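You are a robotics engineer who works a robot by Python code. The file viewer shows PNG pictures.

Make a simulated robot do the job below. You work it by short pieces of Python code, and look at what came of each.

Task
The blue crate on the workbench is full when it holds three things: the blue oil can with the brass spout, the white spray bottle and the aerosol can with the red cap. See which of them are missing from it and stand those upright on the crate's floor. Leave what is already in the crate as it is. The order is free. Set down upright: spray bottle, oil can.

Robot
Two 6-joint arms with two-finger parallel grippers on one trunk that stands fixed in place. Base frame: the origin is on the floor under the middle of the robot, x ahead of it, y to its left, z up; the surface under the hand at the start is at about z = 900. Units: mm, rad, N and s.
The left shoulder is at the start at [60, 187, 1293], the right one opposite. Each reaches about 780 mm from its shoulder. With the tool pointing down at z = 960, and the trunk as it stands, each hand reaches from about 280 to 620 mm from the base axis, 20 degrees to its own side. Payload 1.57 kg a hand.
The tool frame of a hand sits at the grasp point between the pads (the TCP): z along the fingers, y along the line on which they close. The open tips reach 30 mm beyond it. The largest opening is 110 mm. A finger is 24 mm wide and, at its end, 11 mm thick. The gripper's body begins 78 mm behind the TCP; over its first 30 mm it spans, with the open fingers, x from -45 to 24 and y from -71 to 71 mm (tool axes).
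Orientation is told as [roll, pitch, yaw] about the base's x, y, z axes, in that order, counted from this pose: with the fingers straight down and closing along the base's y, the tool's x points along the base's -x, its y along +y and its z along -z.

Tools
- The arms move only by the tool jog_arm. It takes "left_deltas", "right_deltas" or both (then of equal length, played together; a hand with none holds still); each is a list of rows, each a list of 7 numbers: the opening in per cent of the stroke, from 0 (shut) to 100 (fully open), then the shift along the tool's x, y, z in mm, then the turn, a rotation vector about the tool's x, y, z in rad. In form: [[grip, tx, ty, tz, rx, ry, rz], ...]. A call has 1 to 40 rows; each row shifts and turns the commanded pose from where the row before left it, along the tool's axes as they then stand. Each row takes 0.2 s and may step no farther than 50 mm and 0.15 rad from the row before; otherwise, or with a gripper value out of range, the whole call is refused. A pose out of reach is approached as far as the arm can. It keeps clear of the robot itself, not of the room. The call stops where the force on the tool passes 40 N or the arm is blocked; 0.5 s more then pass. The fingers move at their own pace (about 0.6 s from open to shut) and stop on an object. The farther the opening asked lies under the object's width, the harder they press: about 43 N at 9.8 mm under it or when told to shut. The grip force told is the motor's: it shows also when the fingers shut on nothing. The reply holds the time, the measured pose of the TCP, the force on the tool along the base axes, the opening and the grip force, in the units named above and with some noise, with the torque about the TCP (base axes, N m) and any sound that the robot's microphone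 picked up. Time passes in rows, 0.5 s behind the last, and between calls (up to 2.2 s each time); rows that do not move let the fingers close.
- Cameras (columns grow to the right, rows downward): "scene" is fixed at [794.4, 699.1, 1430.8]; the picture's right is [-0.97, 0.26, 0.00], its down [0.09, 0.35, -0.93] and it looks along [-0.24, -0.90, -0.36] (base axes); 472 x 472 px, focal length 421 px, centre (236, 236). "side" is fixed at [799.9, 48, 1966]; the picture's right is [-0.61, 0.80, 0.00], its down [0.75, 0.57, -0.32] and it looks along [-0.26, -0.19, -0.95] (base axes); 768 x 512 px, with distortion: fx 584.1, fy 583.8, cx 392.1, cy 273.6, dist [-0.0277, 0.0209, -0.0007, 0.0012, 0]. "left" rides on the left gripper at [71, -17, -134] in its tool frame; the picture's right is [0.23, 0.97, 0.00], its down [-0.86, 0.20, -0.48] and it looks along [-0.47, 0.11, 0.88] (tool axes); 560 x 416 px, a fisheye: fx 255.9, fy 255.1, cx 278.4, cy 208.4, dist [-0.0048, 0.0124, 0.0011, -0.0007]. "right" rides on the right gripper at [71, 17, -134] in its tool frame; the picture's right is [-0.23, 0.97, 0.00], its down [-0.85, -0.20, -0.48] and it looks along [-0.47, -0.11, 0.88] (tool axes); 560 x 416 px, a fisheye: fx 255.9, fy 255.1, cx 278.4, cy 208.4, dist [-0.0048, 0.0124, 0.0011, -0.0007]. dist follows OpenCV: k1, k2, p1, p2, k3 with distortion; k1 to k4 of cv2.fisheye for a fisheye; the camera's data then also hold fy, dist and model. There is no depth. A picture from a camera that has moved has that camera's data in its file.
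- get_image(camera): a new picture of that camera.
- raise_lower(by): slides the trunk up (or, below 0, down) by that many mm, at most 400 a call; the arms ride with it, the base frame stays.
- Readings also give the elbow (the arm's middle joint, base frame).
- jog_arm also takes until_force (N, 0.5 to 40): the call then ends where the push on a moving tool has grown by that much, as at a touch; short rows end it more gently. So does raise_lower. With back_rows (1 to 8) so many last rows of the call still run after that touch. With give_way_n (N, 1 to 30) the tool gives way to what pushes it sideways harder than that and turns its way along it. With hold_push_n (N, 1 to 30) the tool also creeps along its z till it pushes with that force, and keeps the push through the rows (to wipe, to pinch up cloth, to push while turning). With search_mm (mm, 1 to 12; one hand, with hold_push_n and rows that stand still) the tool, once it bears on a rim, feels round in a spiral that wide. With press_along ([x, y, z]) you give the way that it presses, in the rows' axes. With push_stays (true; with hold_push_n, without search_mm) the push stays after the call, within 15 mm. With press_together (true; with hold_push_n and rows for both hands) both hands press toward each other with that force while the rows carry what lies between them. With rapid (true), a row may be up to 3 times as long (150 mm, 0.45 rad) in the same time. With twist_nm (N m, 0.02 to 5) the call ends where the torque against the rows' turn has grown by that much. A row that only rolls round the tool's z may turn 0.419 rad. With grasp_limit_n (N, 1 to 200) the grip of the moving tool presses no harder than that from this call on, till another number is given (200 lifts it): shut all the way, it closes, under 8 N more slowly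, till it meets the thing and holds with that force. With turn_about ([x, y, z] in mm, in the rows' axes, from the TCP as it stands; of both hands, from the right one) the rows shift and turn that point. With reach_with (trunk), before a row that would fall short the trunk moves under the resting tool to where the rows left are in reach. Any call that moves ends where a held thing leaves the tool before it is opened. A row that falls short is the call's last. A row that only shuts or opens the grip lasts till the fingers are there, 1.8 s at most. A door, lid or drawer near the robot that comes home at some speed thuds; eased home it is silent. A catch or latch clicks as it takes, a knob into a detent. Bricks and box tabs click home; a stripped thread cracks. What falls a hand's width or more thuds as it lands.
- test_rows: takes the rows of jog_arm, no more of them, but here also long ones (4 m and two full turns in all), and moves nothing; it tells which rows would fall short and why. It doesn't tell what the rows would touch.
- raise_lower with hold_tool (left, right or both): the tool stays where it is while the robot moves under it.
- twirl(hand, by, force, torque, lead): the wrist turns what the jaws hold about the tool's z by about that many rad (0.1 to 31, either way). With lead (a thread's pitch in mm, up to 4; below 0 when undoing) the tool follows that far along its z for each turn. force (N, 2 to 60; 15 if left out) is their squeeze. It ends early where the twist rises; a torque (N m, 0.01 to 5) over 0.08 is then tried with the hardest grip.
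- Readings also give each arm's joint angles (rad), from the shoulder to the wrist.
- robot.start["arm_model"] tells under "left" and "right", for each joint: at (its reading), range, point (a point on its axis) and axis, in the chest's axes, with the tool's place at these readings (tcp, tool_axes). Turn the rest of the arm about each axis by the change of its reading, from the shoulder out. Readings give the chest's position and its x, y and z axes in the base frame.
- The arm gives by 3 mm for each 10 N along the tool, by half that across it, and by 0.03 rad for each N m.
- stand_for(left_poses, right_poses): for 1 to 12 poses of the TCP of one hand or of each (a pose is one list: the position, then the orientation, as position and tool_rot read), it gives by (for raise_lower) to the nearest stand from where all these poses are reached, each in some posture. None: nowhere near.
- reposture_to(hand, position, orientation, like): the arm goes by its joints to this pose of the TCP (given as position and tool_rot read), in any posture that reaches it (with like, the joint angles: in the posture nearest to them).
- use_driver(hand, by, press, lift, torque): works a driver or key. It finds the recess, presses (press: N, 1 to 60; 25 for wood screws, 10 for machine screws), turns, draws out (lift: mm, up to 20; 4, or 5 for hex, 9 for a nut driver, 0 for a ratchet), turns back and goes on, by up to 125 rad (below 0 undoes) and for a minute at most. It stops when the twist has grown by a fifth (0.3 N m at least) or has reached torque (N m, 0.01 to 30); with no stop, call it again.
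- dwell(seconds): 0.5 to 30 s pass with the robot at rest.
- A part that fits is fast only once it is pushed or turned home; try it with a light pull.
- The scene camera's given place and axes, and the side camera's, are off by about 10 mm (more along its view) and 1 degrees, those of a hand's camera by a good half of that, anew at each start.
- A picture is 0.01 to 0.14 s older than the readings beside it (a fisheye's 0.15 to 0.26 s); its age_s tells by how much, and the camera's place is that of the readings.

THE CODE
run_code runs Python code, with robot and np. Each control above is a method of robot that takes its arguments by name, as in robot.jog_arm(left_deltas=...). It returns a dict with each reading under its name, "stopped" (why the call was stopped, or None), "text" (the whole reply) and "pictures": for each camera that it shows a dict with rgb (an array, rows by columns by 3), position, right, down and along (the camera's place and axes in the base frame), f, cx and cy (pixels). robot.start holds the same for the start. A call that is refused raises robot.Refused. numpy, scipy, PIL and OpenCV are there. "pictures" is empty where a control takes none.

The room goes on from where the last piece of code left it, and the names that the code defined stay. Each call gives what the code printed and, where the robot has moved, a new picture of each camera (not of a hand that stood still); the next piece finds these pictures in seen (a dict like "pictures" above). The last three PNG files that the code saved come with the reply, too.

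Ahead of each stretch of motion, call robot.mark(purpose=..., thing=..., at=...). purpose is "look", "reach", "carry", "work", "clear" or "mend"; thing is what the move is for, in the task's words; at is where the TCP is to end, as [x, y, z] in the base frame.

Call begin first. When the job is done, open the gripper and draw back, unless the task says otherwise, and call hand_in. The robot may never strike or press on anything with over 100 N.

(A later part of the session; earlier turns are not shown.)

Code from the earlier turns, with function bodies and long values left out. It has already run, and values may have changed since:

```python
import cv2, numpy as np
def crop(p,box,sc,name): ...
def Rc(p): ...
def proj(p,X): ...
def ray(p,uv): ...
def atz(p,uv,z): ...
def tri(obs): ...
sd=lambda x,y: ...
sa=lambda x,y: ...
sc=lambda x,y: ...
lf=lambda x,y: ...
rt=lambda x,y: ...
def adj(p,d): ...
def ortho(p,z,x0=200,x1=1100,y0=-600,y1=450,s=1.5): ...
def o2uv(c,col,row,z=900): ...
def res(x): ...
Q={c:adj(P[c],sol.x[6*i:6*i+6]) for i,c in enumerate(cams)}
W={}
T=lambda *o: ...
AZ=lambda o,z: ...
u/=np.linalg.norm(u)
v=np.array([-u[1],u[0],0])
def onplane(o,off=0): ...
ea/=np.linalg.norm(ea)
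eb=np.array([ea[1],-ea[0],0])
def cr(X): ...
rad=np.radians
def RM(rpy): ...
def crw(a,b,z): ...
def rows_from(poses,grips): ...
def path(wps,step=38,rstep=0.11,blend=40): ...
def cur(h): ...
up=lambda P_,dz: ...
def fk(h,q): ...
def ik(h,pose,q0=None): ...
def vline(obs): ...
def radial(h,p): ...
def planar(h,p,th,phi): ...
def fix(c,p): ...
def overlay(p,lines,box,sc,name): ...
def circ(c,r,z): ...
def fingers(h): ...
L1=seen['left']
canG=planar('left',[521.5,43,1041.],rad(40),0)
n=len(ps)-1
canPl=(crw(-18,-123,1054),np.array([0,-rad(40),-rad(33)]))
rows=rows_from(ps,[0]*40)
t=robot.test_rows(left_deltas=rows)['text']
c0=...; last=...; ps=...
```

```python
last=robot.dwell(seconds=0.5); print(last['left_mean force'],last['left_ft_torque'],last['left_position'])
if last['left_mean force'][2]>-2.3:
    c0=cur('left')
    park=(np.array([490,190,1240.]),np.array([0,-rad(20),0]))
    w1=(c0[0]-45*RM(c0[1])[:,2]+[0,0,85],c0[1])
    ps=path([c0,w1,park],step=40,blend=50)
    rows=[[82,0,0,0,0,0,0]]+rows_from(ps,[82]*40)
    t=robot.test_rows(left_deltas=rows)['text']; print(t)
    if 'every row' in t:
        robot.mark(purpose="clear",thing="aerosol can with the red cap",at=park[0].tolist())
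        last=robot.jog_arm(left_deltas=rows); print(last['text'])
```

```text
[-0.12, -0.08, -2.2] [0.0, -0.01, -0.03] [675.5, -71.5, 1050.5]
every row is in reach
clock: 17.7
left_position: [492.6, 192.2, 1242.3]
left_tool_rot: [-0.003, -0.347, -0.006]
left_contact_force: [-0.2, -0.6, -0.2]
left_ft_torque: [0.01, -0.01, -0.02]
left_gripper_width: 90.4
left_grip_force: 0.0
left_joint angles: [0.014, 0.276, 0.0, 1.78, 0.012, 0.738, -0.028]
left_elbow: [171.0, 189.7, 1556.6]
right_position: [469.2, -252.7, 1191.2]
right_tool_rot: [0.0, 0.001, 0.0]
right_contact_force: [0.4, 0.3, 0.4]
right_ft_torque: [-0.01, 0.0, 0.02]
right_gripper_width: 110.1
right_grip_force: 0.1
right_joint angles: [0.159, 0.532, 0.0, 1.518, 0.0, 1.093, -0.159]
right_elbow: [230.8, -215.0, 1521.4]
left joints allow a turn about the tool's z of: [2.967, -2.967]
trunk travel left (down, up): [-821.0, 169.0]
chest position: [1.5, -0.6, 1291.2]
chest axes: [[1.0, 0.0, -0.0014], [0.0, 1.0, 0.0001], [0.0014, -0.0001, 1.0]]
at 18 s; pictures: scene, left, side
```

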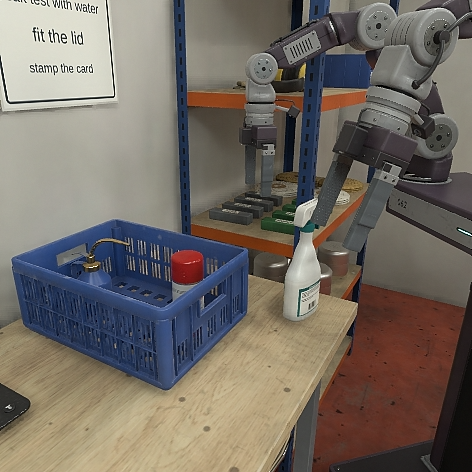

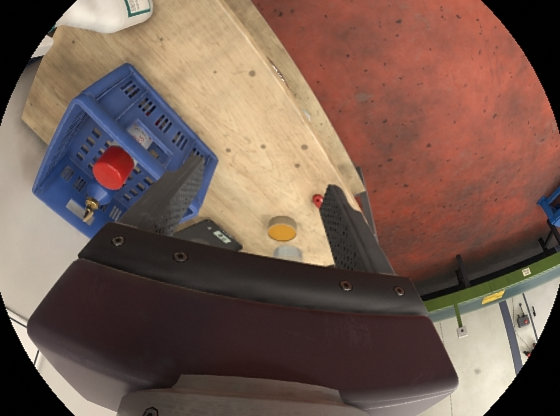

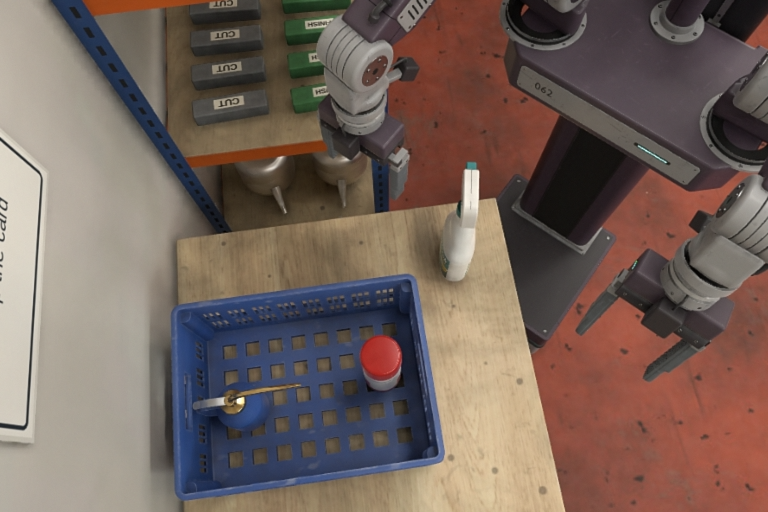

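```python
Q['L1']=fix('left',L1)
l1=lambda x,y:('L1',(x/3.5-.5,y/3.5-.5))
for nm,o,off in [('collar top f',l1(62,550),0),('collar top b',l1(187,620),0),('collar bot f',l1(108,477),0),('collar bot b',l1(218,545),0),('head bot',l1(100,630),12),('head bot2',l1(165,657),12),('tail',l1(255,645),12),('top',l1(60,778),10),('topb',l1(165,812),10)]: print(nm,onplane(o,off))
print('neck',T(lf(470,515),rt(586,353),sc(465,370),l1(207,430)), 'collar',T(l1(145,548),sc(468,297),rt(640,356),lf(430,532)))
def box(u0,u1,h,z0,z1):
    f=lambda a,b,z:np.r_[(W['sf']+a*u+b*v)[:2],z]
    return [np.array([f(u0,-h,z),f(u1,-h,z),f(u1,h,z),f(u0,h,z),f(u0,-h,z)]) for z in(z0,z1)]
ax=W['sf']+39.5*u
ln=box(-2,70,12,1137,1169)+[circ(ax,17,z) for z in(1105,1122)]+box(39.5-48,39.5+48,28,899,1000)
overlay(Q['right'],ln,(310,0,560,200),5,'a.png')
overlay(Q['L1'],ln,(0,0,250,260),4,'b.png')
print(ax)
for th in (33,36):
    botG=(np.r_[(W['sf']+38*u)[:2],1158.],np.array([0,-rad(th),rad(32.8)]))
    botPre=(botG[0]+[0,0,62]-12*u,botG[1])
    botPl=(crw(-64,-38,1168),np.array([0,-rad(th),rad(32.8)]))
    c0=cur('right')
    ps=path([c0,(np.array([425,-170,1240.]),botG[1]*.65),botPre],blend=60)
    pa=ps+path([botPre,botG])[1:]
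    print(robot.test_rows(right_deltas=rows_from(pa,[100]*40))['text'])
    q=None
    for p in pa+[up(botG,40),up(botPl,30),up(botPl,-169),up(botPl,80),up(botPl,-120)]:
        q,e=ik('right',p,q); print(p[0].round(),q.round(2),round(e,1))
print(robot.stand_for(right_poses=[np.r_[p].tolist() for p in(botPre,botG,up(botG,208),up(botPl,198),botPl)])['text'])
```

```text
collar top f (np.float64(24.4), np.float64(1124.2))
collar top b (np.float64(57.4), np.float64(1125.3))
collar bot f (np.float64(25.7), np.float64(1105.8))
collar bot b (np.float64(56.4), np.float64(1107.6))
head bot (np.float64(42.4), np.float64(1137.6))
head bot2 (np.float64(57.4), np.float64(1136.7))
tail (np.float64(74.2), np.float64(1126.7))
top (np.float64(45.7), np.float64(1166.1))
topb (np.float64(68.6), np.float64(1164.0))
neck [ 406.69637501  -98.32126196 1087.46614707] collar [ 407.12802307  -99.09931479 1112.53144038]
[ 406.61252668  -99.3231401  1170.53743747]
every row is in reach
[ 469. -253. 1191.] [ 0.16  0.55 -0.    1.51 -0.    1.09 -0.16] 0.0
[ 467. -248. 1194.] [ 0.15  0.51 -0.    1.55  0.    1.06 -0.18] 0.0
[ 461. -237. 1201.] [ 0.13  0.44  0.    1.65  0.02  0.99 -0.21] 0.0
[ 452. -221. 1210.] [ 0.11  0.34 -0.    1.77  0.05  0.89 -0.28] 0.0
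[ 444. -205. 1219.] [ 0.09  0.25  0.    1.88  0.09  0.81 -0.36] 0.0
[ 435. -189. 1228.] [ 0.07  0.17  0.    1.98  0.15  0.73 -0.45] 0.0
[ 426. -171. 1233.] [ 0.05  0.09 -0.    2.08  0.23  0.65 -0.57] 0.0
[ 416. -151. 1233.] [ 0.03  0.03  0.    2.18  0.35  0.56 -0.72] 0.0
[ 406. -129. 1227.] [-0.   -0.01 -0.    2.29  0.54  0.46 -0.94] 0.0
[ 398. -113. 1222.] [-0.03 -0.02 -0.    2.37  0.73  0.41 -1.15] 0.0
[ 395. -107. 1220.] [-0.04 -0.03 -0.    2.4   0.83  0.39 -1.26] 0.0
[ 397. -106. 1211.] [-0.04 -0.   -0.    2.41  0.92  0.36 -1.34] 0.0
[ 400. -103. 1189.] [-0.05  0.07  0.    2.44  1.17  0.3  -1.6 ] 0.0
[ 404. -101. 1167.] [-0.06  0.15 -0.    2.45  1.5   0.27 -1.94] 0.0
[ 405. -100. 1158.] [-0.06  0.19  0.    2.46  1.66  0.27 -2.1 ] 0.0
[ 405. -100. 1198.] [-0.06  0.06  0.    2.4   1.04  0.31 -1.45] 0.0
[ 703. -165. 1198.] [ 0.09  1.26 -0.    0.25  0.37  1.18 -0.73] 3.3
[ 703. -165.  999.] [ 0.09  1.62 -0.    0.25  0.46  0.85 -0.9 ] 0.7
[ 703. -165. 1248.] [ 0.09  1.17  0.    0.25  0.36  1.25 -0.69] 12.7
[ 703. -165. 1048.] [ 0.09  1.66  0.   -0.03  0.39  1.07 -0.78] 0.0
every row is in reach
[ 469. -253. 1191.] [ 0.16  0.55 -0.    1.51 -0.    1.09 -0.16] 0.0
[ 467. -248. 1194.] [ 0.15  0.51 -0.    1.55  0.    1.06 -0.18] 0.0
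[ 461. -237. 1201.] [ 0.13  0.44 -0.    1.65  0.02  0.98 -0.22] 0.0
[ 452. -221. 1210.] [ 0.11  0.33  0.    1.78  0.05  0.87 -0.28] 0.0
[ 444. -205. 1219.] [ 0.09  0.24  0.    1.9   0.1   0.78 -0.37] 0.0
[ 435. -189. 1228.] [ 0.08  0.15 -0.    2.    0.17  0.7  -0.48] 0.0
[ 426. -171. 1233.] [ 0.06  0.08 -0.    2.11  0.27  0.61 -0.62] 0.0
[ 416. -151. 1233.] [ 0.04  0.02  0.    2.22  0.43  0.52 -0.8 ] 0.0
[ 406. -129. 1227.] [ 0.02 -0.02 -0.    2.34  0.68  0.43 -1.08] 0.0
[ 398. -113. 1222.] [-0.   -0.04  0.    2.41  0.93  0.38 -1.36] 0.0
[ 395. -107. 1220.] [-0.01 -0.04  0.    2.44  1.06  0.37 -1.5 ] 0.0
[ 397. -106. 1211.] [-0.02 -0.01 -0.    2.46  1.17  0.34 -1.61] 0.0
[ 400. -103. 1189.] [-0.03  0.07  0.    2.48  1.47  0.31 -1.92] 0.0
[ 404. -101. 1167.] [-0.04  0.16 -0.    2.5   1.79  0.31 -2.25] 0.0
[ 405. -100. 1158.] [-0.04  0.19 -0.    2.5   1.92  0.32 -2.38] 0.0
[ 405. -100. 1198.] [-0.04  0.06 -0.    2.45  1.32  0.31 -1.76] 0.0
[ 703. -165. 1198.] [ 0.11  1.13  0.    0.53  0.45  1.01 -0.83] 0.0
[ 703. -165.  999.] [ 0.11  1.5  -0.    0.55  0.63  0.68 -1.09] 0.0
[ 703. -165. 1248.] [ 0.11  1.18 -0.    0.25  0.4   1.22 -0.72] 5.0
[ 703. -165. 1048.] [ 0.11  1.34 -0.    0.68  0.61  0.7  -1.07] 0.0
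by: None
at 18 s; pictures: scene, side, a.png, b.png
```

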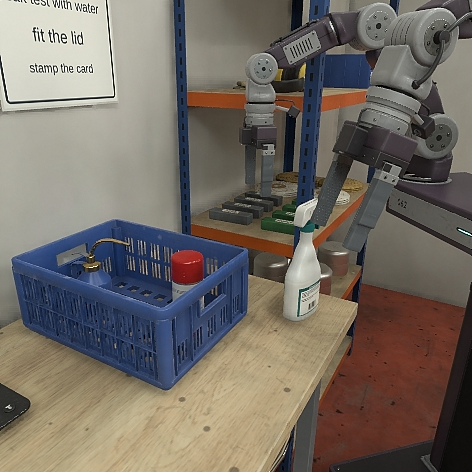

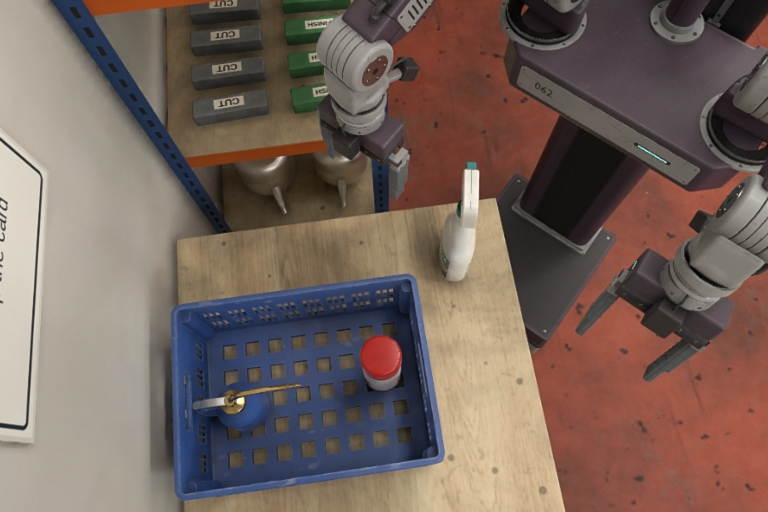

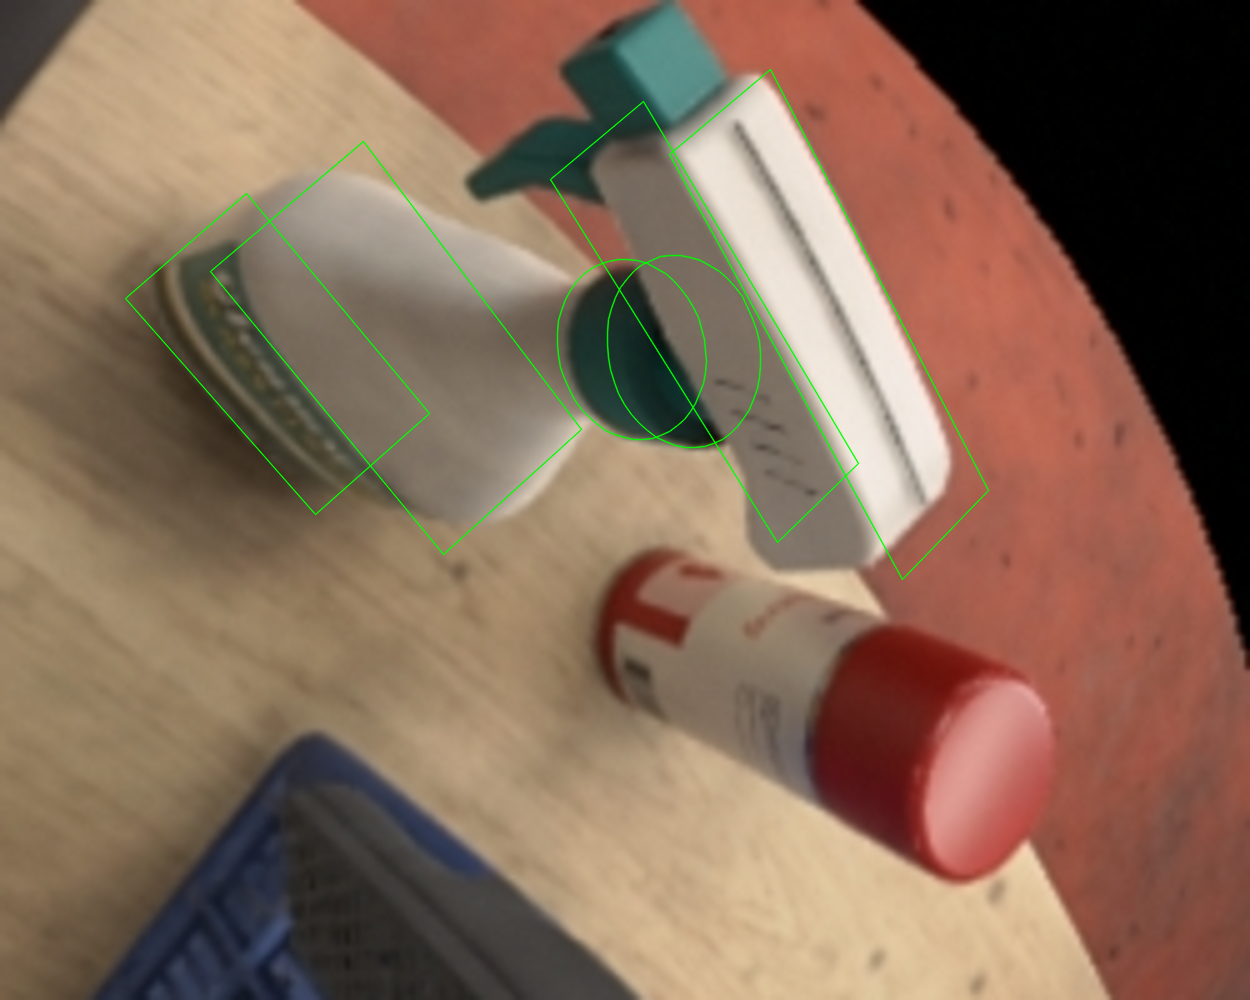

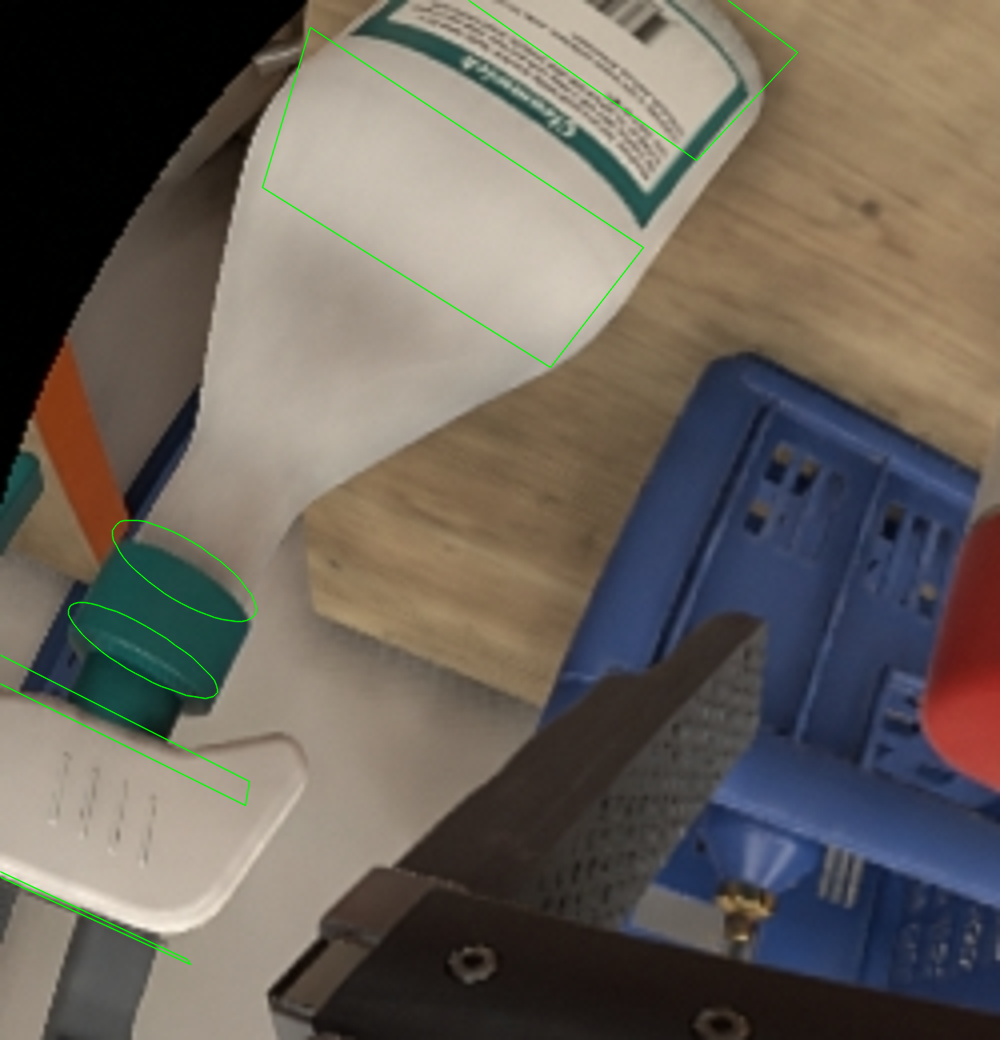

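```python
botG=(np.r_[(W['sf']+35*u)[:2],1161.],np.array([0,-rad(36),rad(32.8)]))
botPre=(botG[0]+[0,0,60]-10*u,botG[1])
botPl=(crw(-63,-45,1171),np.array([0,-rad(36),rad(20)]))
botPl=(botPl[0]-5.5*np.array([np.cos(rad(20)),np.sin(rad(20)),0]),botPl[1])
q=None
for p in (botG,up(botG,46),up(botPl,36),up(botPl,-165)):
    q,e=ik('right',p,q); print(p[0].round(),q.round(2),round(e,1))
ps=path([cur('right'),(np.array([425,-170,1240.]),botG[1]*.65),botPre],blend=60)
n=len(ps)-1
rows=rows_from(ps,np.linspace(95,55,n))
t=robot.test_rows(right_deltas=rows+rows_from(path([botPre,botG]),[55]*9))['text']; print(t)
if 'every row' in t:
    robot.mark(purpose="reach",thing="white spray bottle",at=botG[0].round(1).tolist())
    last=robot.jog_arm(right_deltas=rows); print(last['text'],botPre)
```

```text
[ 403. -102. 1161.] [-0.03  0.18  0.    2.51 -1.26 -0.32  0.79] 0.0
[ 403. -102. 1207.] [-0.03  0.02 -0.    2.44 -1.94 -0.33  1.51] 0.0
[ 694. -161. 1207.] [ 0.05  0.93 -0.    0.91 -2.8  -0.75  2.56] 0.0
[ 694. -161. 1006.] [ 0.05  1.31 -0.    0.95 -2.47 -0.37  2.18] 0.0
every row is in reach
clock: 20.6
left_position: [492.3, 192.4, 1242.5]
left_tool_rot: [-0.001, -0.35, -0.008]
left_contact_force: [0.2, 0.5, -0.1]
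left_ft_torque: [0.0, 0.04, 0.03]
left_gripper_width: 90.4
left_grip_force: 0.0
left_joint angles: [0.014, 0.278, 0.0, 1.778, 0.012, 0.737, -0.028]
left_elbow: [171.0, 189.7, 1556.6]
right_position: [392.1, -106.2, 1221.9]
right_tool_rot: [-0.001, -0.63, 0.571]
right_contact_force: [-0.2, 0.5, -0.1]
right_ft_torque: [-0.01, 0.01, -0.01]
right_gripper_width: 60.4
right_grip_force: 0.0
right_joint angles: [-0.017, -0.066, 0.0, 2.456, 1.03, 0.368, -1.463]
right_elbow: [74.8, -187.9, 1580.7]
right joints allow a turn about the tool's z of: [4.363, -1.571]
trunk travel left (down, up): [-821.0, 169.0]
chest position: [2.3, 0.6, 1292.1]
chest axes: [[1.0, 0.0, -0.0008], [0.0, 1.0, -0.0001], [0.0008, 0.0001, 1.0]] (array([ 394.42016787, -107.17147664, 1221.        ]), array([ 0.        , -0.62831853,  0.57246799]))
at 21 s; pictures: scene, right, side
```

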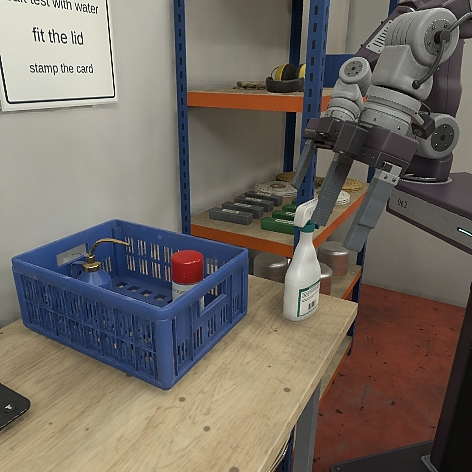

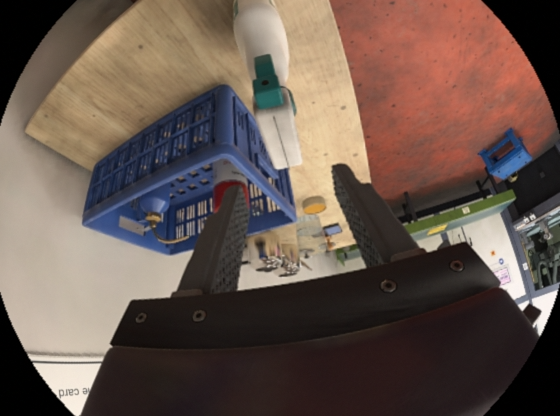

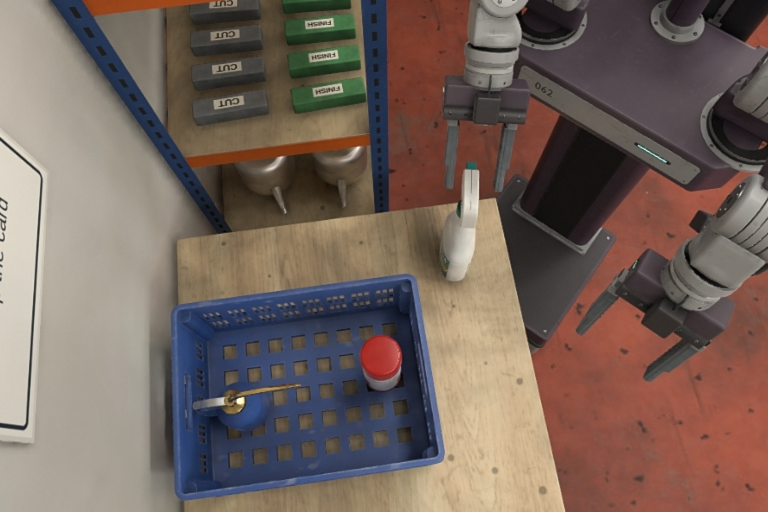

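```python
Q['R1']=fix('right',seen['right'])
ln=box(-2,66,12,1137,1169)[1:]+[np.array([W['sf'],W['sb']])]+fingers('right')
overlay(Q['R1'],ln,(190,0,400,250),5,'a.png')
overlay(fix('side',seen['side']),ln,(420,110,540,290),7,'b.png')
```

```text
at 21 s; pictures: a.png, b.png
```

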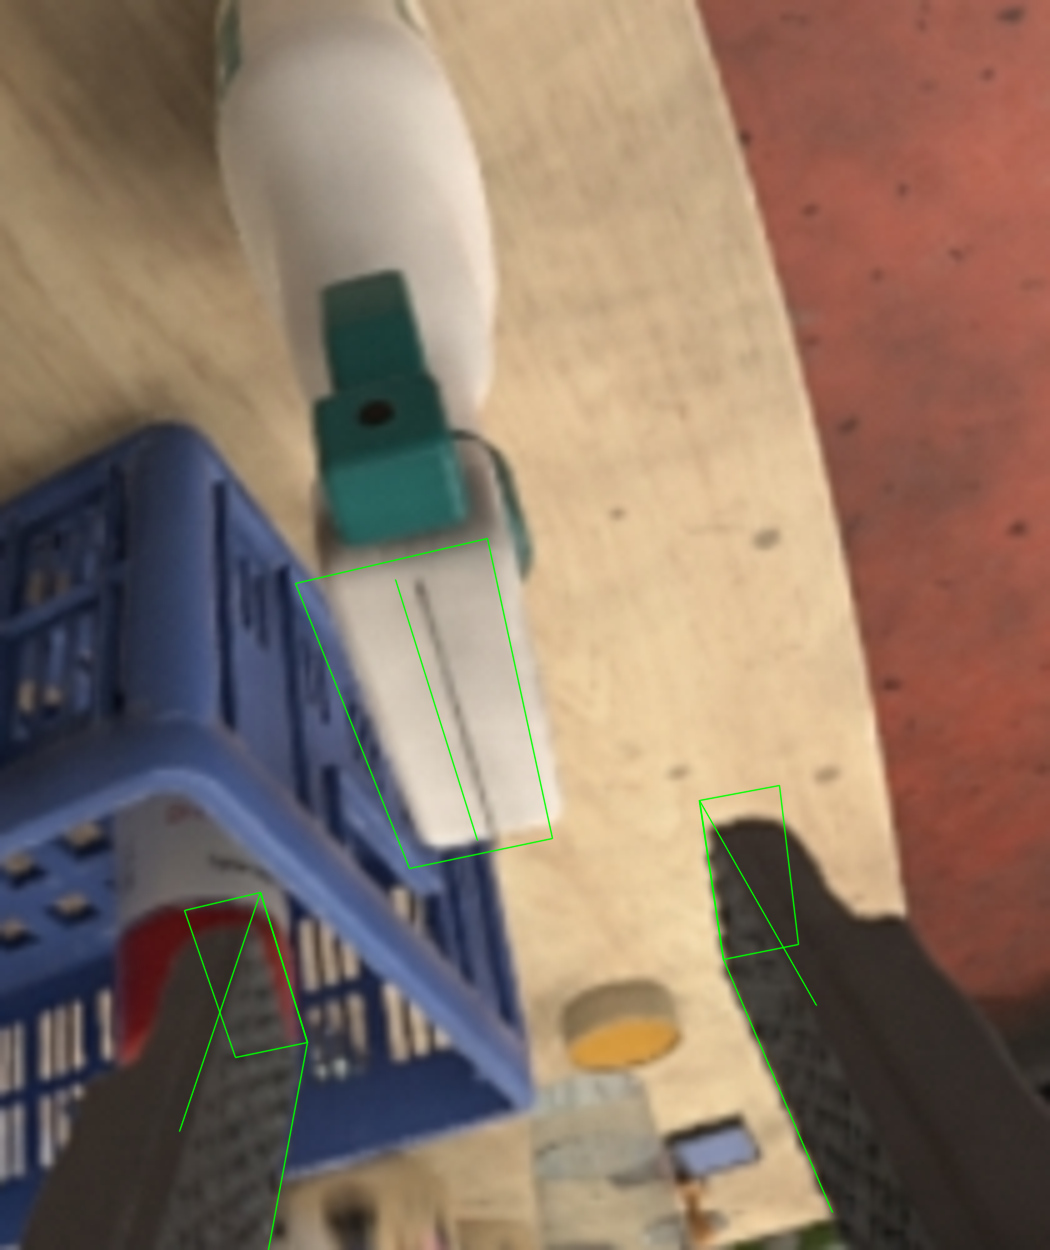

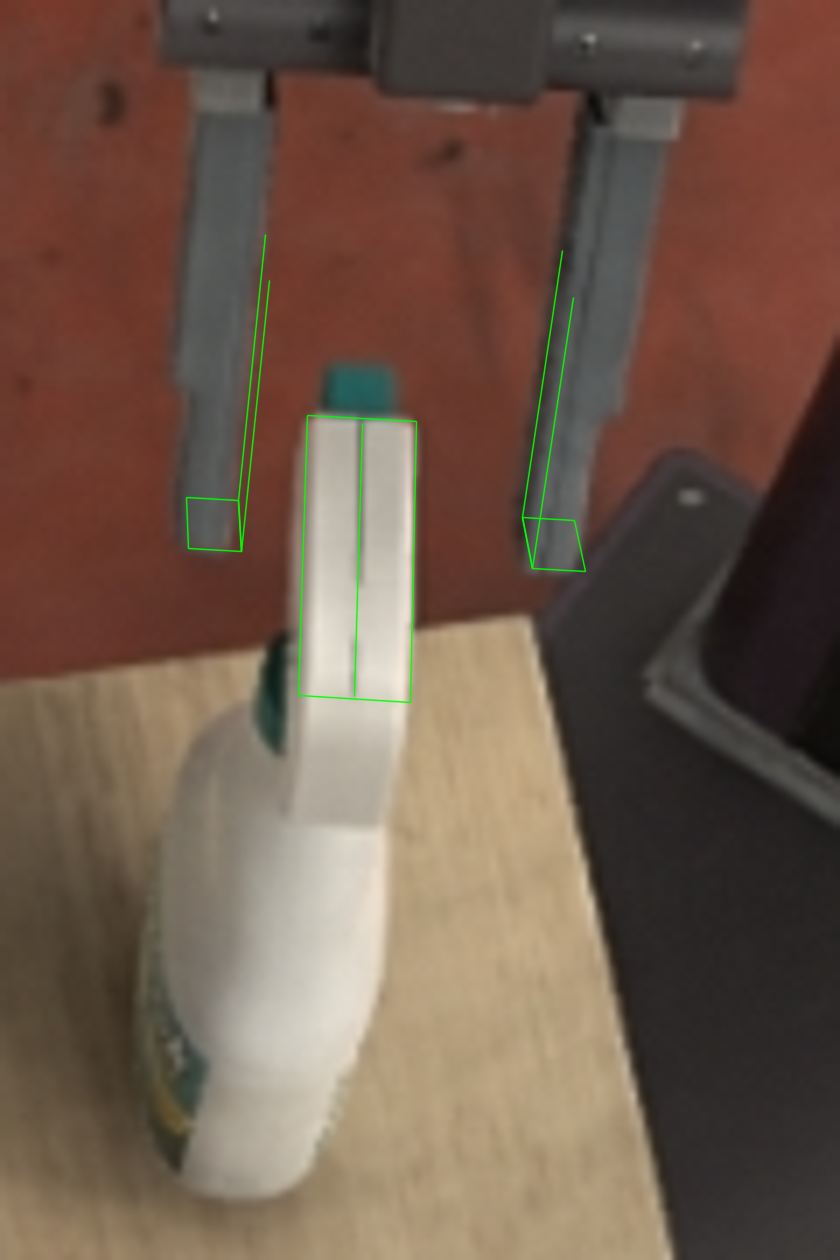

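```python
botG=(botG[0]+2.2*v,botG[1])
ps=path([cur('right'),botG],step=20)
n=len(ps)-1
rows=rows_from(ps,np.linspace(55,42,n))+[[42,0,0,0,0,0,0],[0,0,0,0,0,0,0]]
last=robot.jog_arm(right_deltas=rows,grasp_limit_n=42); print(last['text'],botG)
```

```text
clock: 23.0
left_position: [492.9, 190.4, 1242.7]
left_tool_rot: [-0.003, -0.349, -0.007]
left_contact_force: [-0.5, 0.6, 0.8]
left_mean force: [0.21, 0.18, 0.01]
left_ft_torque: [0.0, 0.03, 0.01]
left_gripper_width: 90.4
left_grip_force: 0.0
left_joint angles: [0.012, 0.276, 0.0, 1.778, 0.012, 0.738, -0.026]
left_elbow: [171.0, 189.7, 1556.6]
right_position: [401.1, -100.7, 1161.4]
right_tool_rot: [0.003, -0.623, 0.576]
right_contact_force: [0.4, 0.2, 0.4]
right_mean force: [-0.17, -0.08, 0.21]
right_ft_torque: [-0.03, -0.02, 0.0]
right_gripper_width: 23.9
right_grip_force: 43.3
right_joint angles: [-0.042, 0.164, 0.0, 2.512, 1.841, 0.316, -2.304]
right_elbow: [137.2, -186.7, 1570.9]
right joints allow a turn about the tool's z of: [5.236, -0.698]
trunk travel left (down, up): [-821.0, 169.0]
chest position: [2.5, 0.5, 1292.1]
chest axes: [[1.0, 0.0, -0.001], [0.0, 1.0, 0.0], [0.001, 0.0, 1.0]] (array([ 401.63790909,  -99.90895562, 1161.        ]), array([ 0.        , -0.62831853,  0.57246799]))
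at 23 s; pictures: scene, right, side
```

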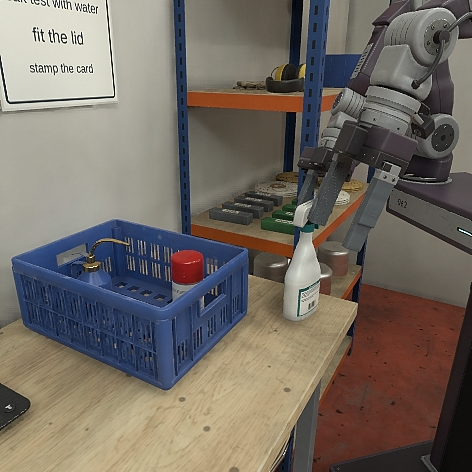

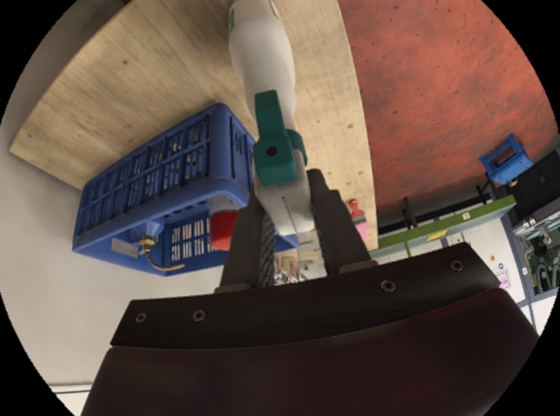

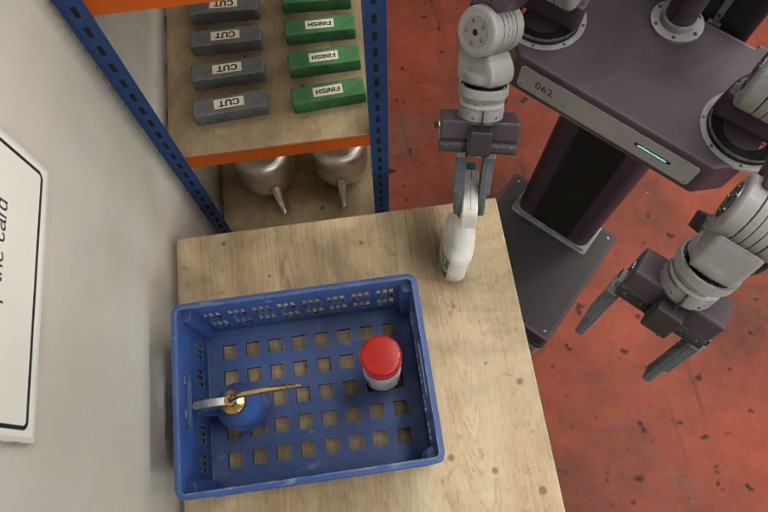

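```python
Rg=seen['right']; G=cur('right')
robot.mark(purpose="carry",thing="white spray bottle",at=botPl[0].round(1).tolist())
last=robot.raise_lower(by=150); print(last['text'])
```

```text
clock: 25.4
left_position: [494.2, 190.8, 1390.9]
left_tool_rot: [-0.003, -0.349, -0.007]
left_contact_force: [0.2, 1.0, -0.4]
left_ft_torque: [-0.04, -0.03, 0.01]
left_gripper_width: 90.4
left_grip_force: 0.2
left_joint angles: [0.01, 0.278, 0.0, 1.782, 0.012, 0.733, -0.024]
left_elbow: [170.6, 189.2, 1709.1]
right_position: [403.8, -101.9, 1312.0]
right_tool_rot: [0.001, -0.623, 0.576]
right_contact_force: [0.2, -0.3, -7.6]
right_ft_torque: [-0.02, 0.0, -0.02]
right_gripper_width: 23.9
right_grip_force: 43.1
right_joint angles: [-0.04, 0.168, 0.0, 2.513, 1.857, 0.318, -2.321]
right_elbow: [141.0, -184.2, 1721.1]
trunk travel left (down, up): [-971.0, 19.0]
chest position: [3.1, 0.4, 1443.2]
chest axes: [[1.0, 0.0, -0.0019], [0.0, 1.0, 0.0002], [0.0019, -0.0002, 1.0]]
at 25 s; pictures: scene, right, left, side
```

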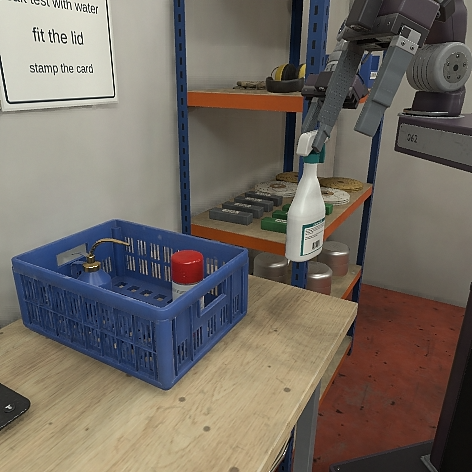

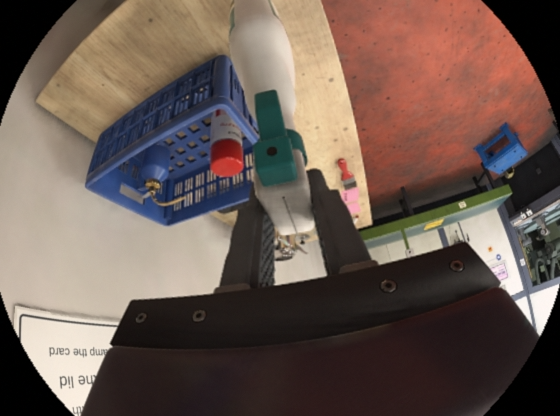

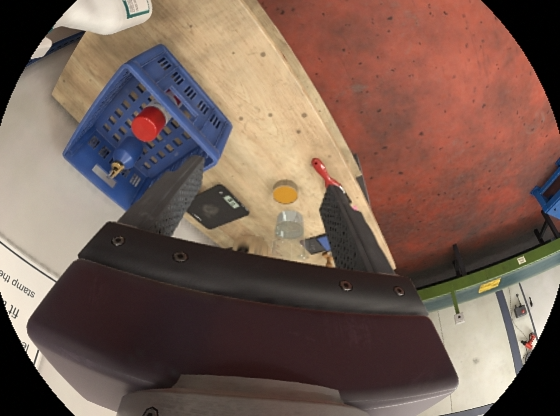

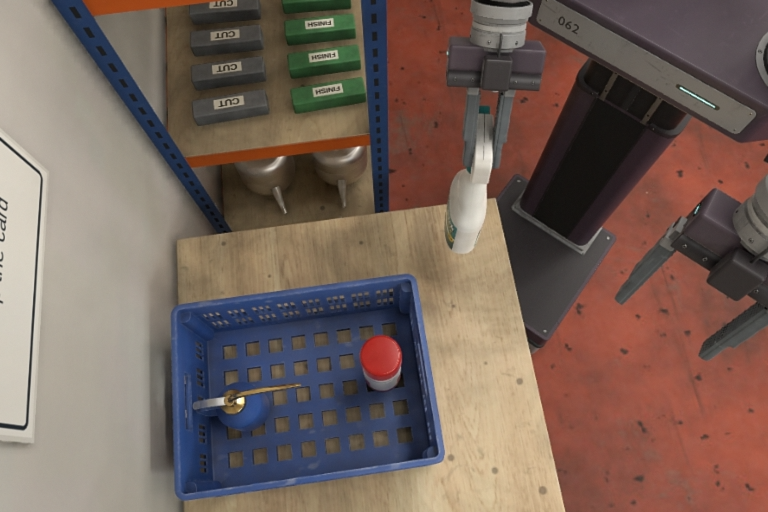

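```python
c0=cur('right')
botPl=(botPl[0],np.array([G[1][0],G[1][1],rad(20)]))
ps=path([c0,(np.array([425,-108,1375.]),c0[1]),up(botPl,204),up(botPl,175)],step=30,blend=40)
rows=rows_from(ps,[0]*40)
t=robot.test_rows(right_deltas=rows+rows_from(path([up(botPl,175),up(botPl,-8)]),[0]*20))['text']; print(t)
if 'every row' in t:
    last=robot.jog_arm(right_deltas=rows); print(last['text'],botPl)
```

```text
every row is in reach
clock: 29.4
left_position: [493.7, 191.0, 1390.5]
left_tool_rot: [-0.003, -0.349, -0.007]
left_contact_force: [0.7, 0.2, -0.3]
left_ft_torque: [-0.02, -0.03, -0.02]
left_gripper_width: 90.4
left_grip_force: 0.0
left_joint angles: [0.012, 0.269, 0.0, 1.791, 0.012, 0.731, -0.026]
left_elbow: [167.6, 189.0, 1710.1]
right_position: [691.8, -160.7, 1347.6]
right_tool_rot: [0.008, -0.625, 0.343]
right_contact_force: [0.5, 0.7, -7.7]
right_ft_torque: [0.01, 0.0, 0.03]
right_gripper_width: 23.9
right_grip_force: 43.6
right_joint angles: [0.044, 0.908, 0.0, 0.979, 0.361, 0.698, -0.602]
right_elbow: [306.2, -197.8, 1592.6]
right joints allow a turn about the tool's z of: [3.491, -2.269]
trunk travel left (down, up): [-971.0, 19.0]
chest position: [4.2, -1.4, 1442.2]
chest axes: [[1.0, 0.0, -0.0027], [0.0, 1.0, 0.0003], [0.0027, -0.0003, 1.0]] (array([ 693.86448849, -161.06047585, 1171.        ]), array([ 0.003     , -0.623     ,  0.34906585]))
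at 29 s; pictures: scene, right, side
```

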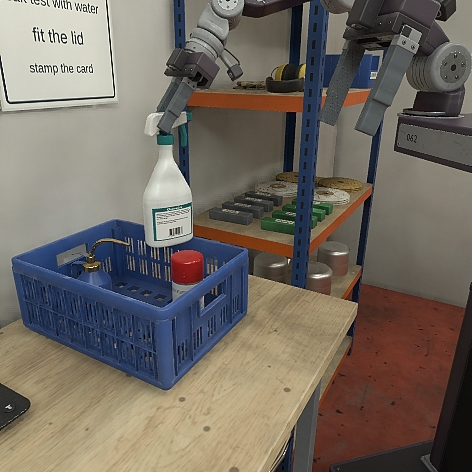

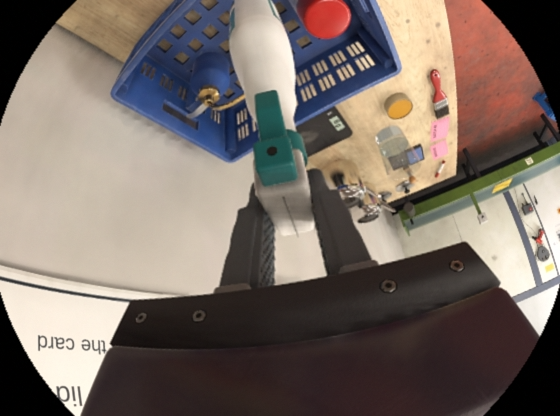

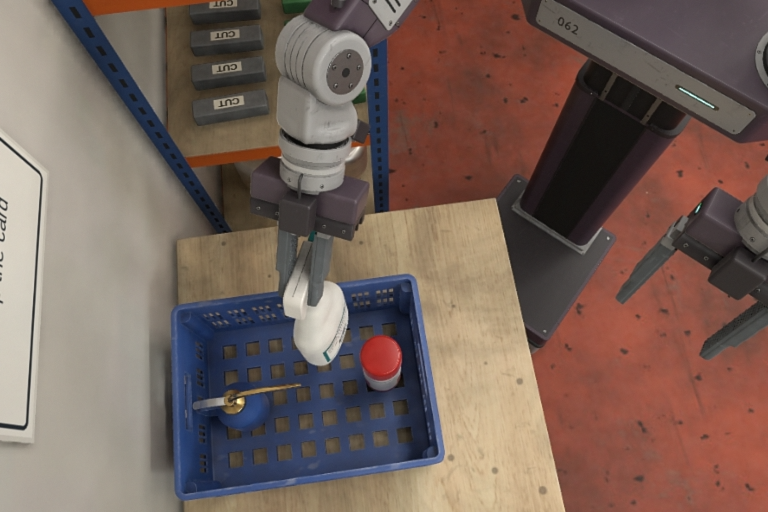

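```python
c0=cur('right'); M=RM(c0[1])@RM(G[1]).T
bx=[(b+2.2*v-G[0])@M.T+c0[0] for b in box(40-50,40+50,29,899,1000)]
print([cr(p) for p in bx[0][:4]],bx[0][:,2].round())
rim=np.array([crw(a,b,1072) for a,b in[(-135,-185),(135,-185),(135,185),(-135,185),(-135,-185)]])
ln=bx+[rim,circ([676,-71.5],33,1082)]
overlay(Q['scene']|{'rgb':seen['scene']['rgb']},ln,(60,90,280,340),4.5,'a.png')
overlay(Q['side']|{'rgb':seen['side']['rgb']},ln,(220,240,440,440),5,'b.png')
```

```text
[(np.float64(-120.4), np.float64(-42.4)), (np.float64(-29.7), np.float64(-0.2)), (np.float64(-5.2), np.float64(-52.8)), (np.float64(-95.9), np.float64(-95.0))] [1085. 1085. 1085. 1085. 1085.]
at 29 s; pictures: a.png, b.png
```

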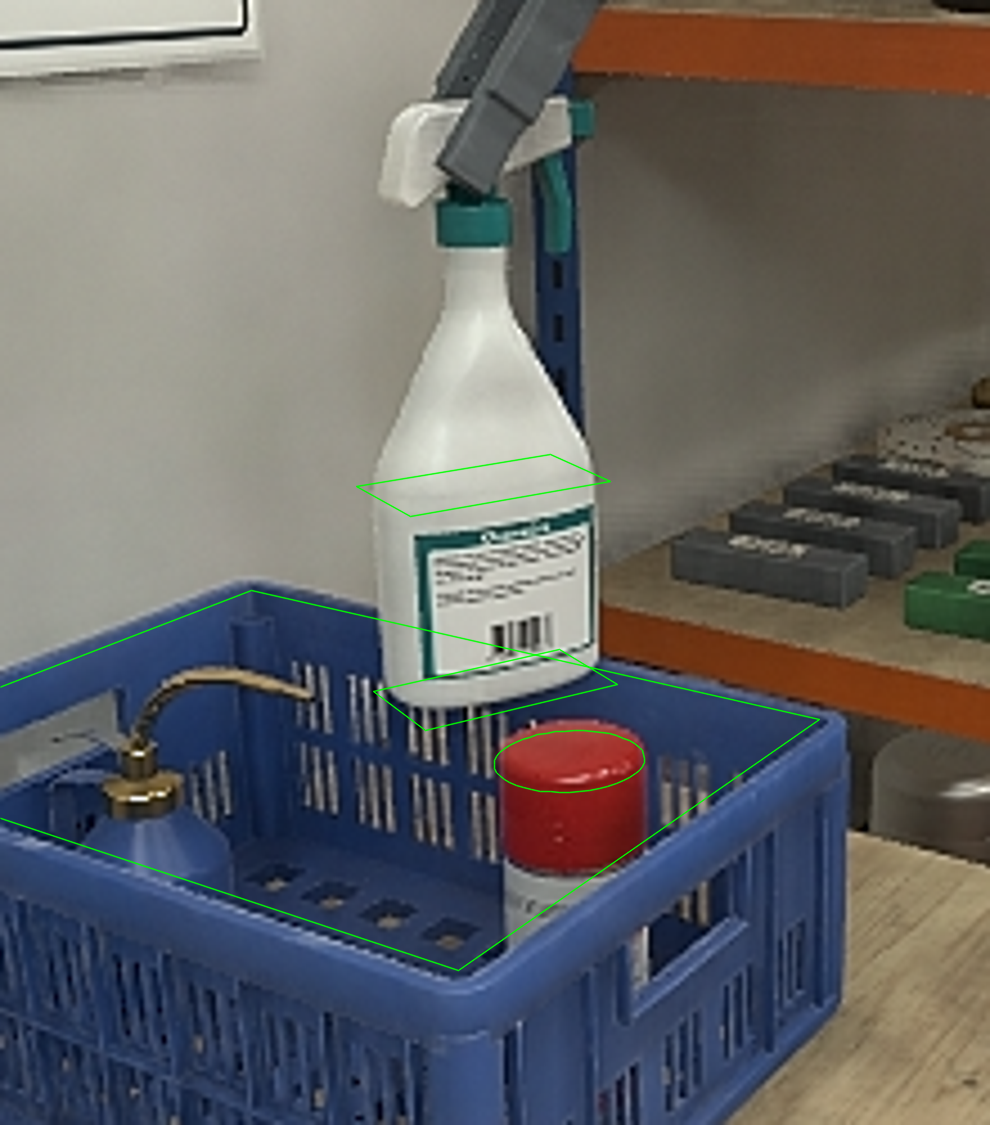

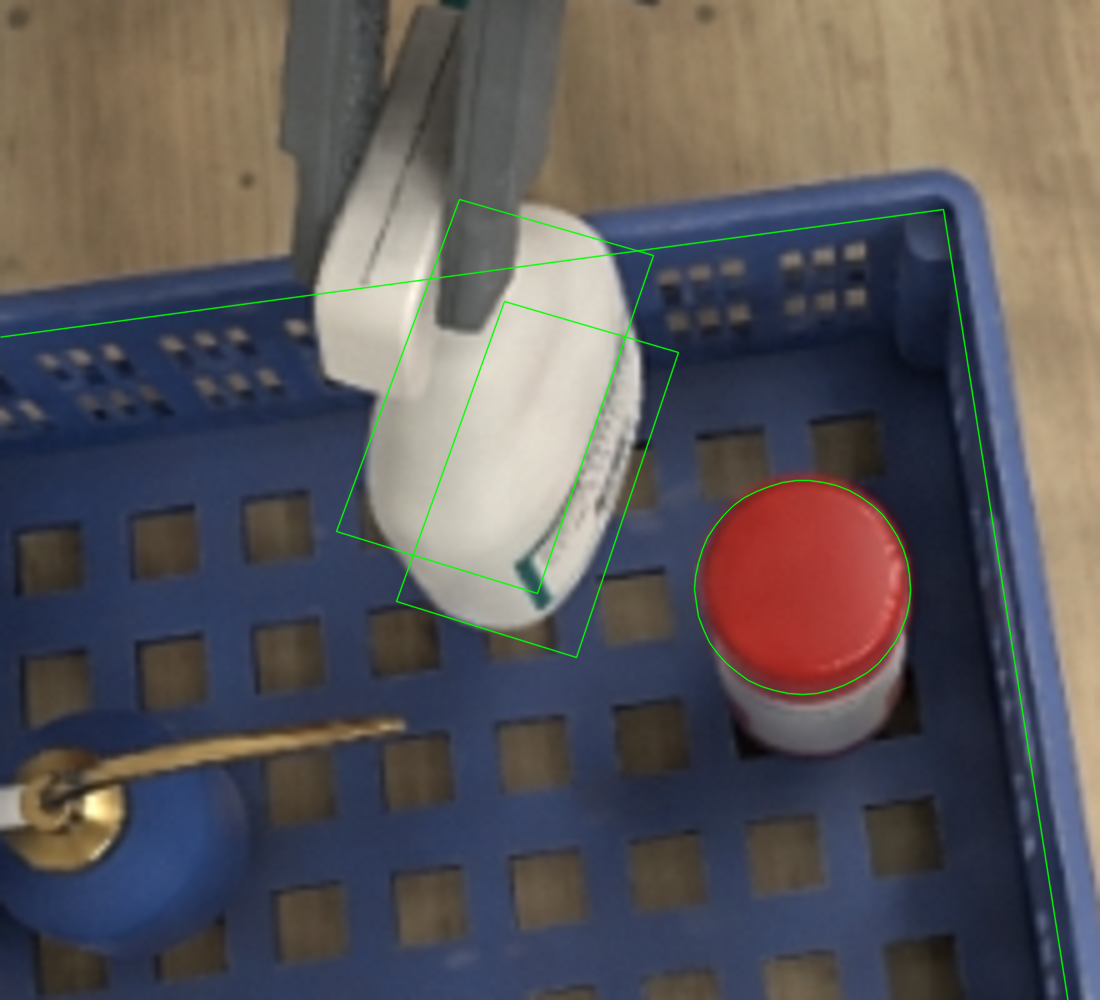

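```python
botPl=(botPl[0]+2*ea+1*eb,botPl[1])
ps=path([cur('right'),up(botPl,9)],step=32)
last=robot.jog_arm(right_deltas=rows_from(ps,[0]*40)); print(last['stopped'],last['right_position'],last['right_tool_rot'],last['right_contact_force'])
if last['stopped'] is None and last['right_contact_force'][2]<-5:
    c0=cur('right'); ps=[up(c0,-2*i) for i in range(10)]
    last=robot.jog_arm(right_deltas=rows_from(ps,[0]*40),until_force=7); print(last['text'])
```

```text
None [695.0, -161.2, 1178.0] [-0.002, -0.622, 0.356] [-0.7, 0.1, -7.6]
clock: 33.2
left_position: [494.0, 191.5, 1390.7]
left_tool_rot: [-0.003, -0.349, -0.007]
left_contact_force: [0.2, 1.0, -0.2]
left_ft_torque: [0.03, -0.01, 0.03]
left_gripper_width: 90.4
left_grip_force: 0.2
left_joint angles: [0.012, 0.271, 0.0, 1.789, 0.012, 0.731, -0.026]
left_elbow: [167.6, 189.0, 1710.1]
right_position: [695.7, -160.5, 1173.7]
right_tool_rot: [0.0, -0.622, 0.355]
right_contact_force: [0.1, -0.1, -4.6]
right_ft_torque: [-0.01, 0.0, 0.01]
right_gripper_width: 23.9
right_grip_force: 43.2
right_joint angles: [0.045, 1.246, 0.0, 0.993, 0.646, 0.387, -0.941]
right_elbow: [341.2, -200.9, 1502.8]
right joints allow a turn about the tool's z of: [3.84, -2.094]
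trunk travel left (down, up): [-971.0, 19.0]
chest position: [4.4, -0.5, 1442.7]
chest axes: [[1.0, 0.0, -0.0031], [0.0, 1.0, 0.0003], [0.0031, -0.0003, 1.0]]
stopped in row 6 (right hand): the force on the tool changed by as much as was asked; the commanded pose now lies on the row's line, as far along as the tool got
at 33 s; pictures: scene, right, side
```

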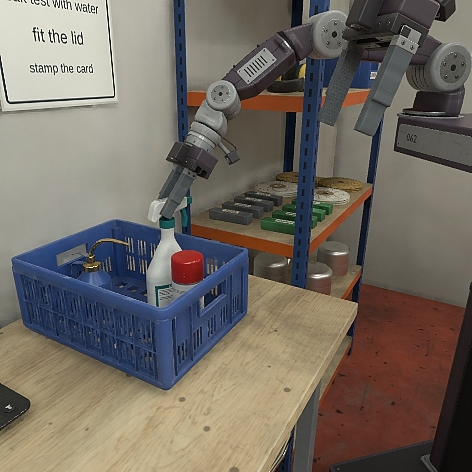

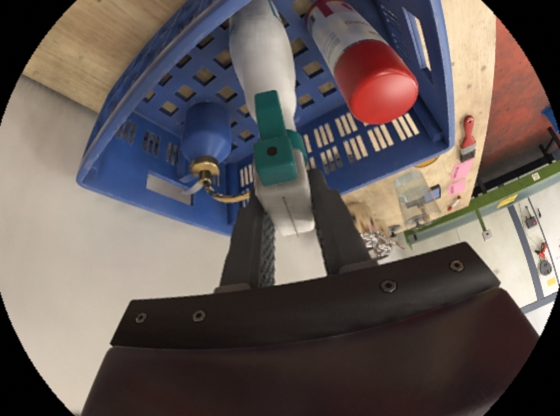

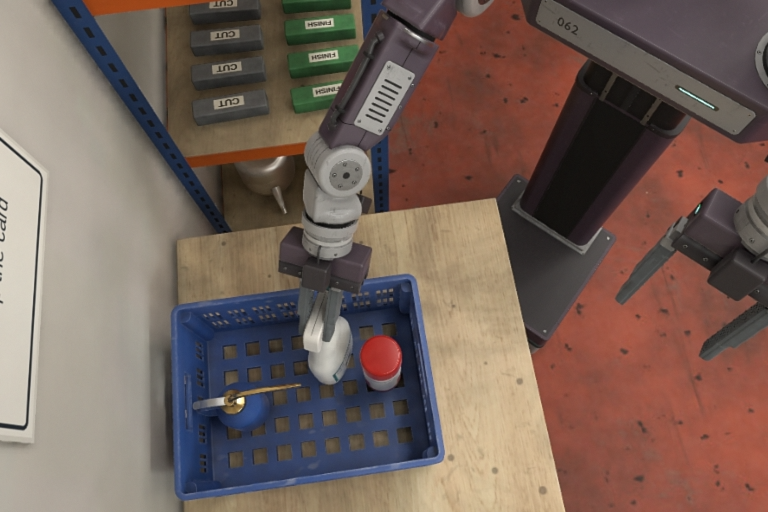

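```python
c0=cur('right'); c1=up(c0,-1.3)
end=(np.array([575,-195,1335.]),np.array([0,-rad(25),rad(12)]))
w1=(c1[0]-40*RM(c1[1])[:,2]+[0,0,60],c1[1])
ps=path([c1,w1,end],step=38,blend=40); n=len(ps)-1
rows=rows_from([c0,c1],[0])+[[55,0,0,0,0,0,0]]+rows_from(ps,np.linspace(60,100,n))
t=robot.test_rows(right_deltas=rows)['text']; print(t)
if 'every row' in t:
    robot.mark(purpose="clear",thing="white spray bottle",at=end[0].tolist())
    last=robot.jog_arm(right_deltas=rows); print(last['text'])
```

```text
every row is in reach
clock: 36.3
left_position: [492.5, 190.4, 1391.5]
left_tool_rot: [-0.002, -0.347, -0.006]
left_contact_force: [0.7, -0.1, -0.3]
left_ft_torque: [0.01, 0.0, -0.02]
left_gripper_width: 90.4
left_grip_force: 0.1
left_joint angles: [0.012, 0.274, 0.0, 1.785, 0.012, 0.733, -0.026]
left_elbow: [167.3, 190.8, 1707.8]
right_position: [574.8, -194.3, 1333.2]
right_tool_rot: [-0.002, -0.442, 0.208]
right_contact_force: [0.2, 0.5, 0.6]
right_ft_torque: [0.05, 0.01, -0.02]
right_gripper_width: 109.9
right_grip_force: 0.0
right_joint angles: [0.068, 0.576, 0.0, 1.574, 0.213, 0.574, -0.431]
right_elbow: [243.8, -199.2, 1662.2]
right joints allow a turn about the tool's z of: [3.316, -2.618]
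trunk travel left (down, up): [-971.0, 19.0]
chest position: [1.9, 0.2, 1443.4]
chest axes: [[1.0, 0.0, -0.0014], [0.0, 1.0, 0.0001], [0.0014, -0.0001, 1.0]]
at 36 s; pictures: scene, right, side
```

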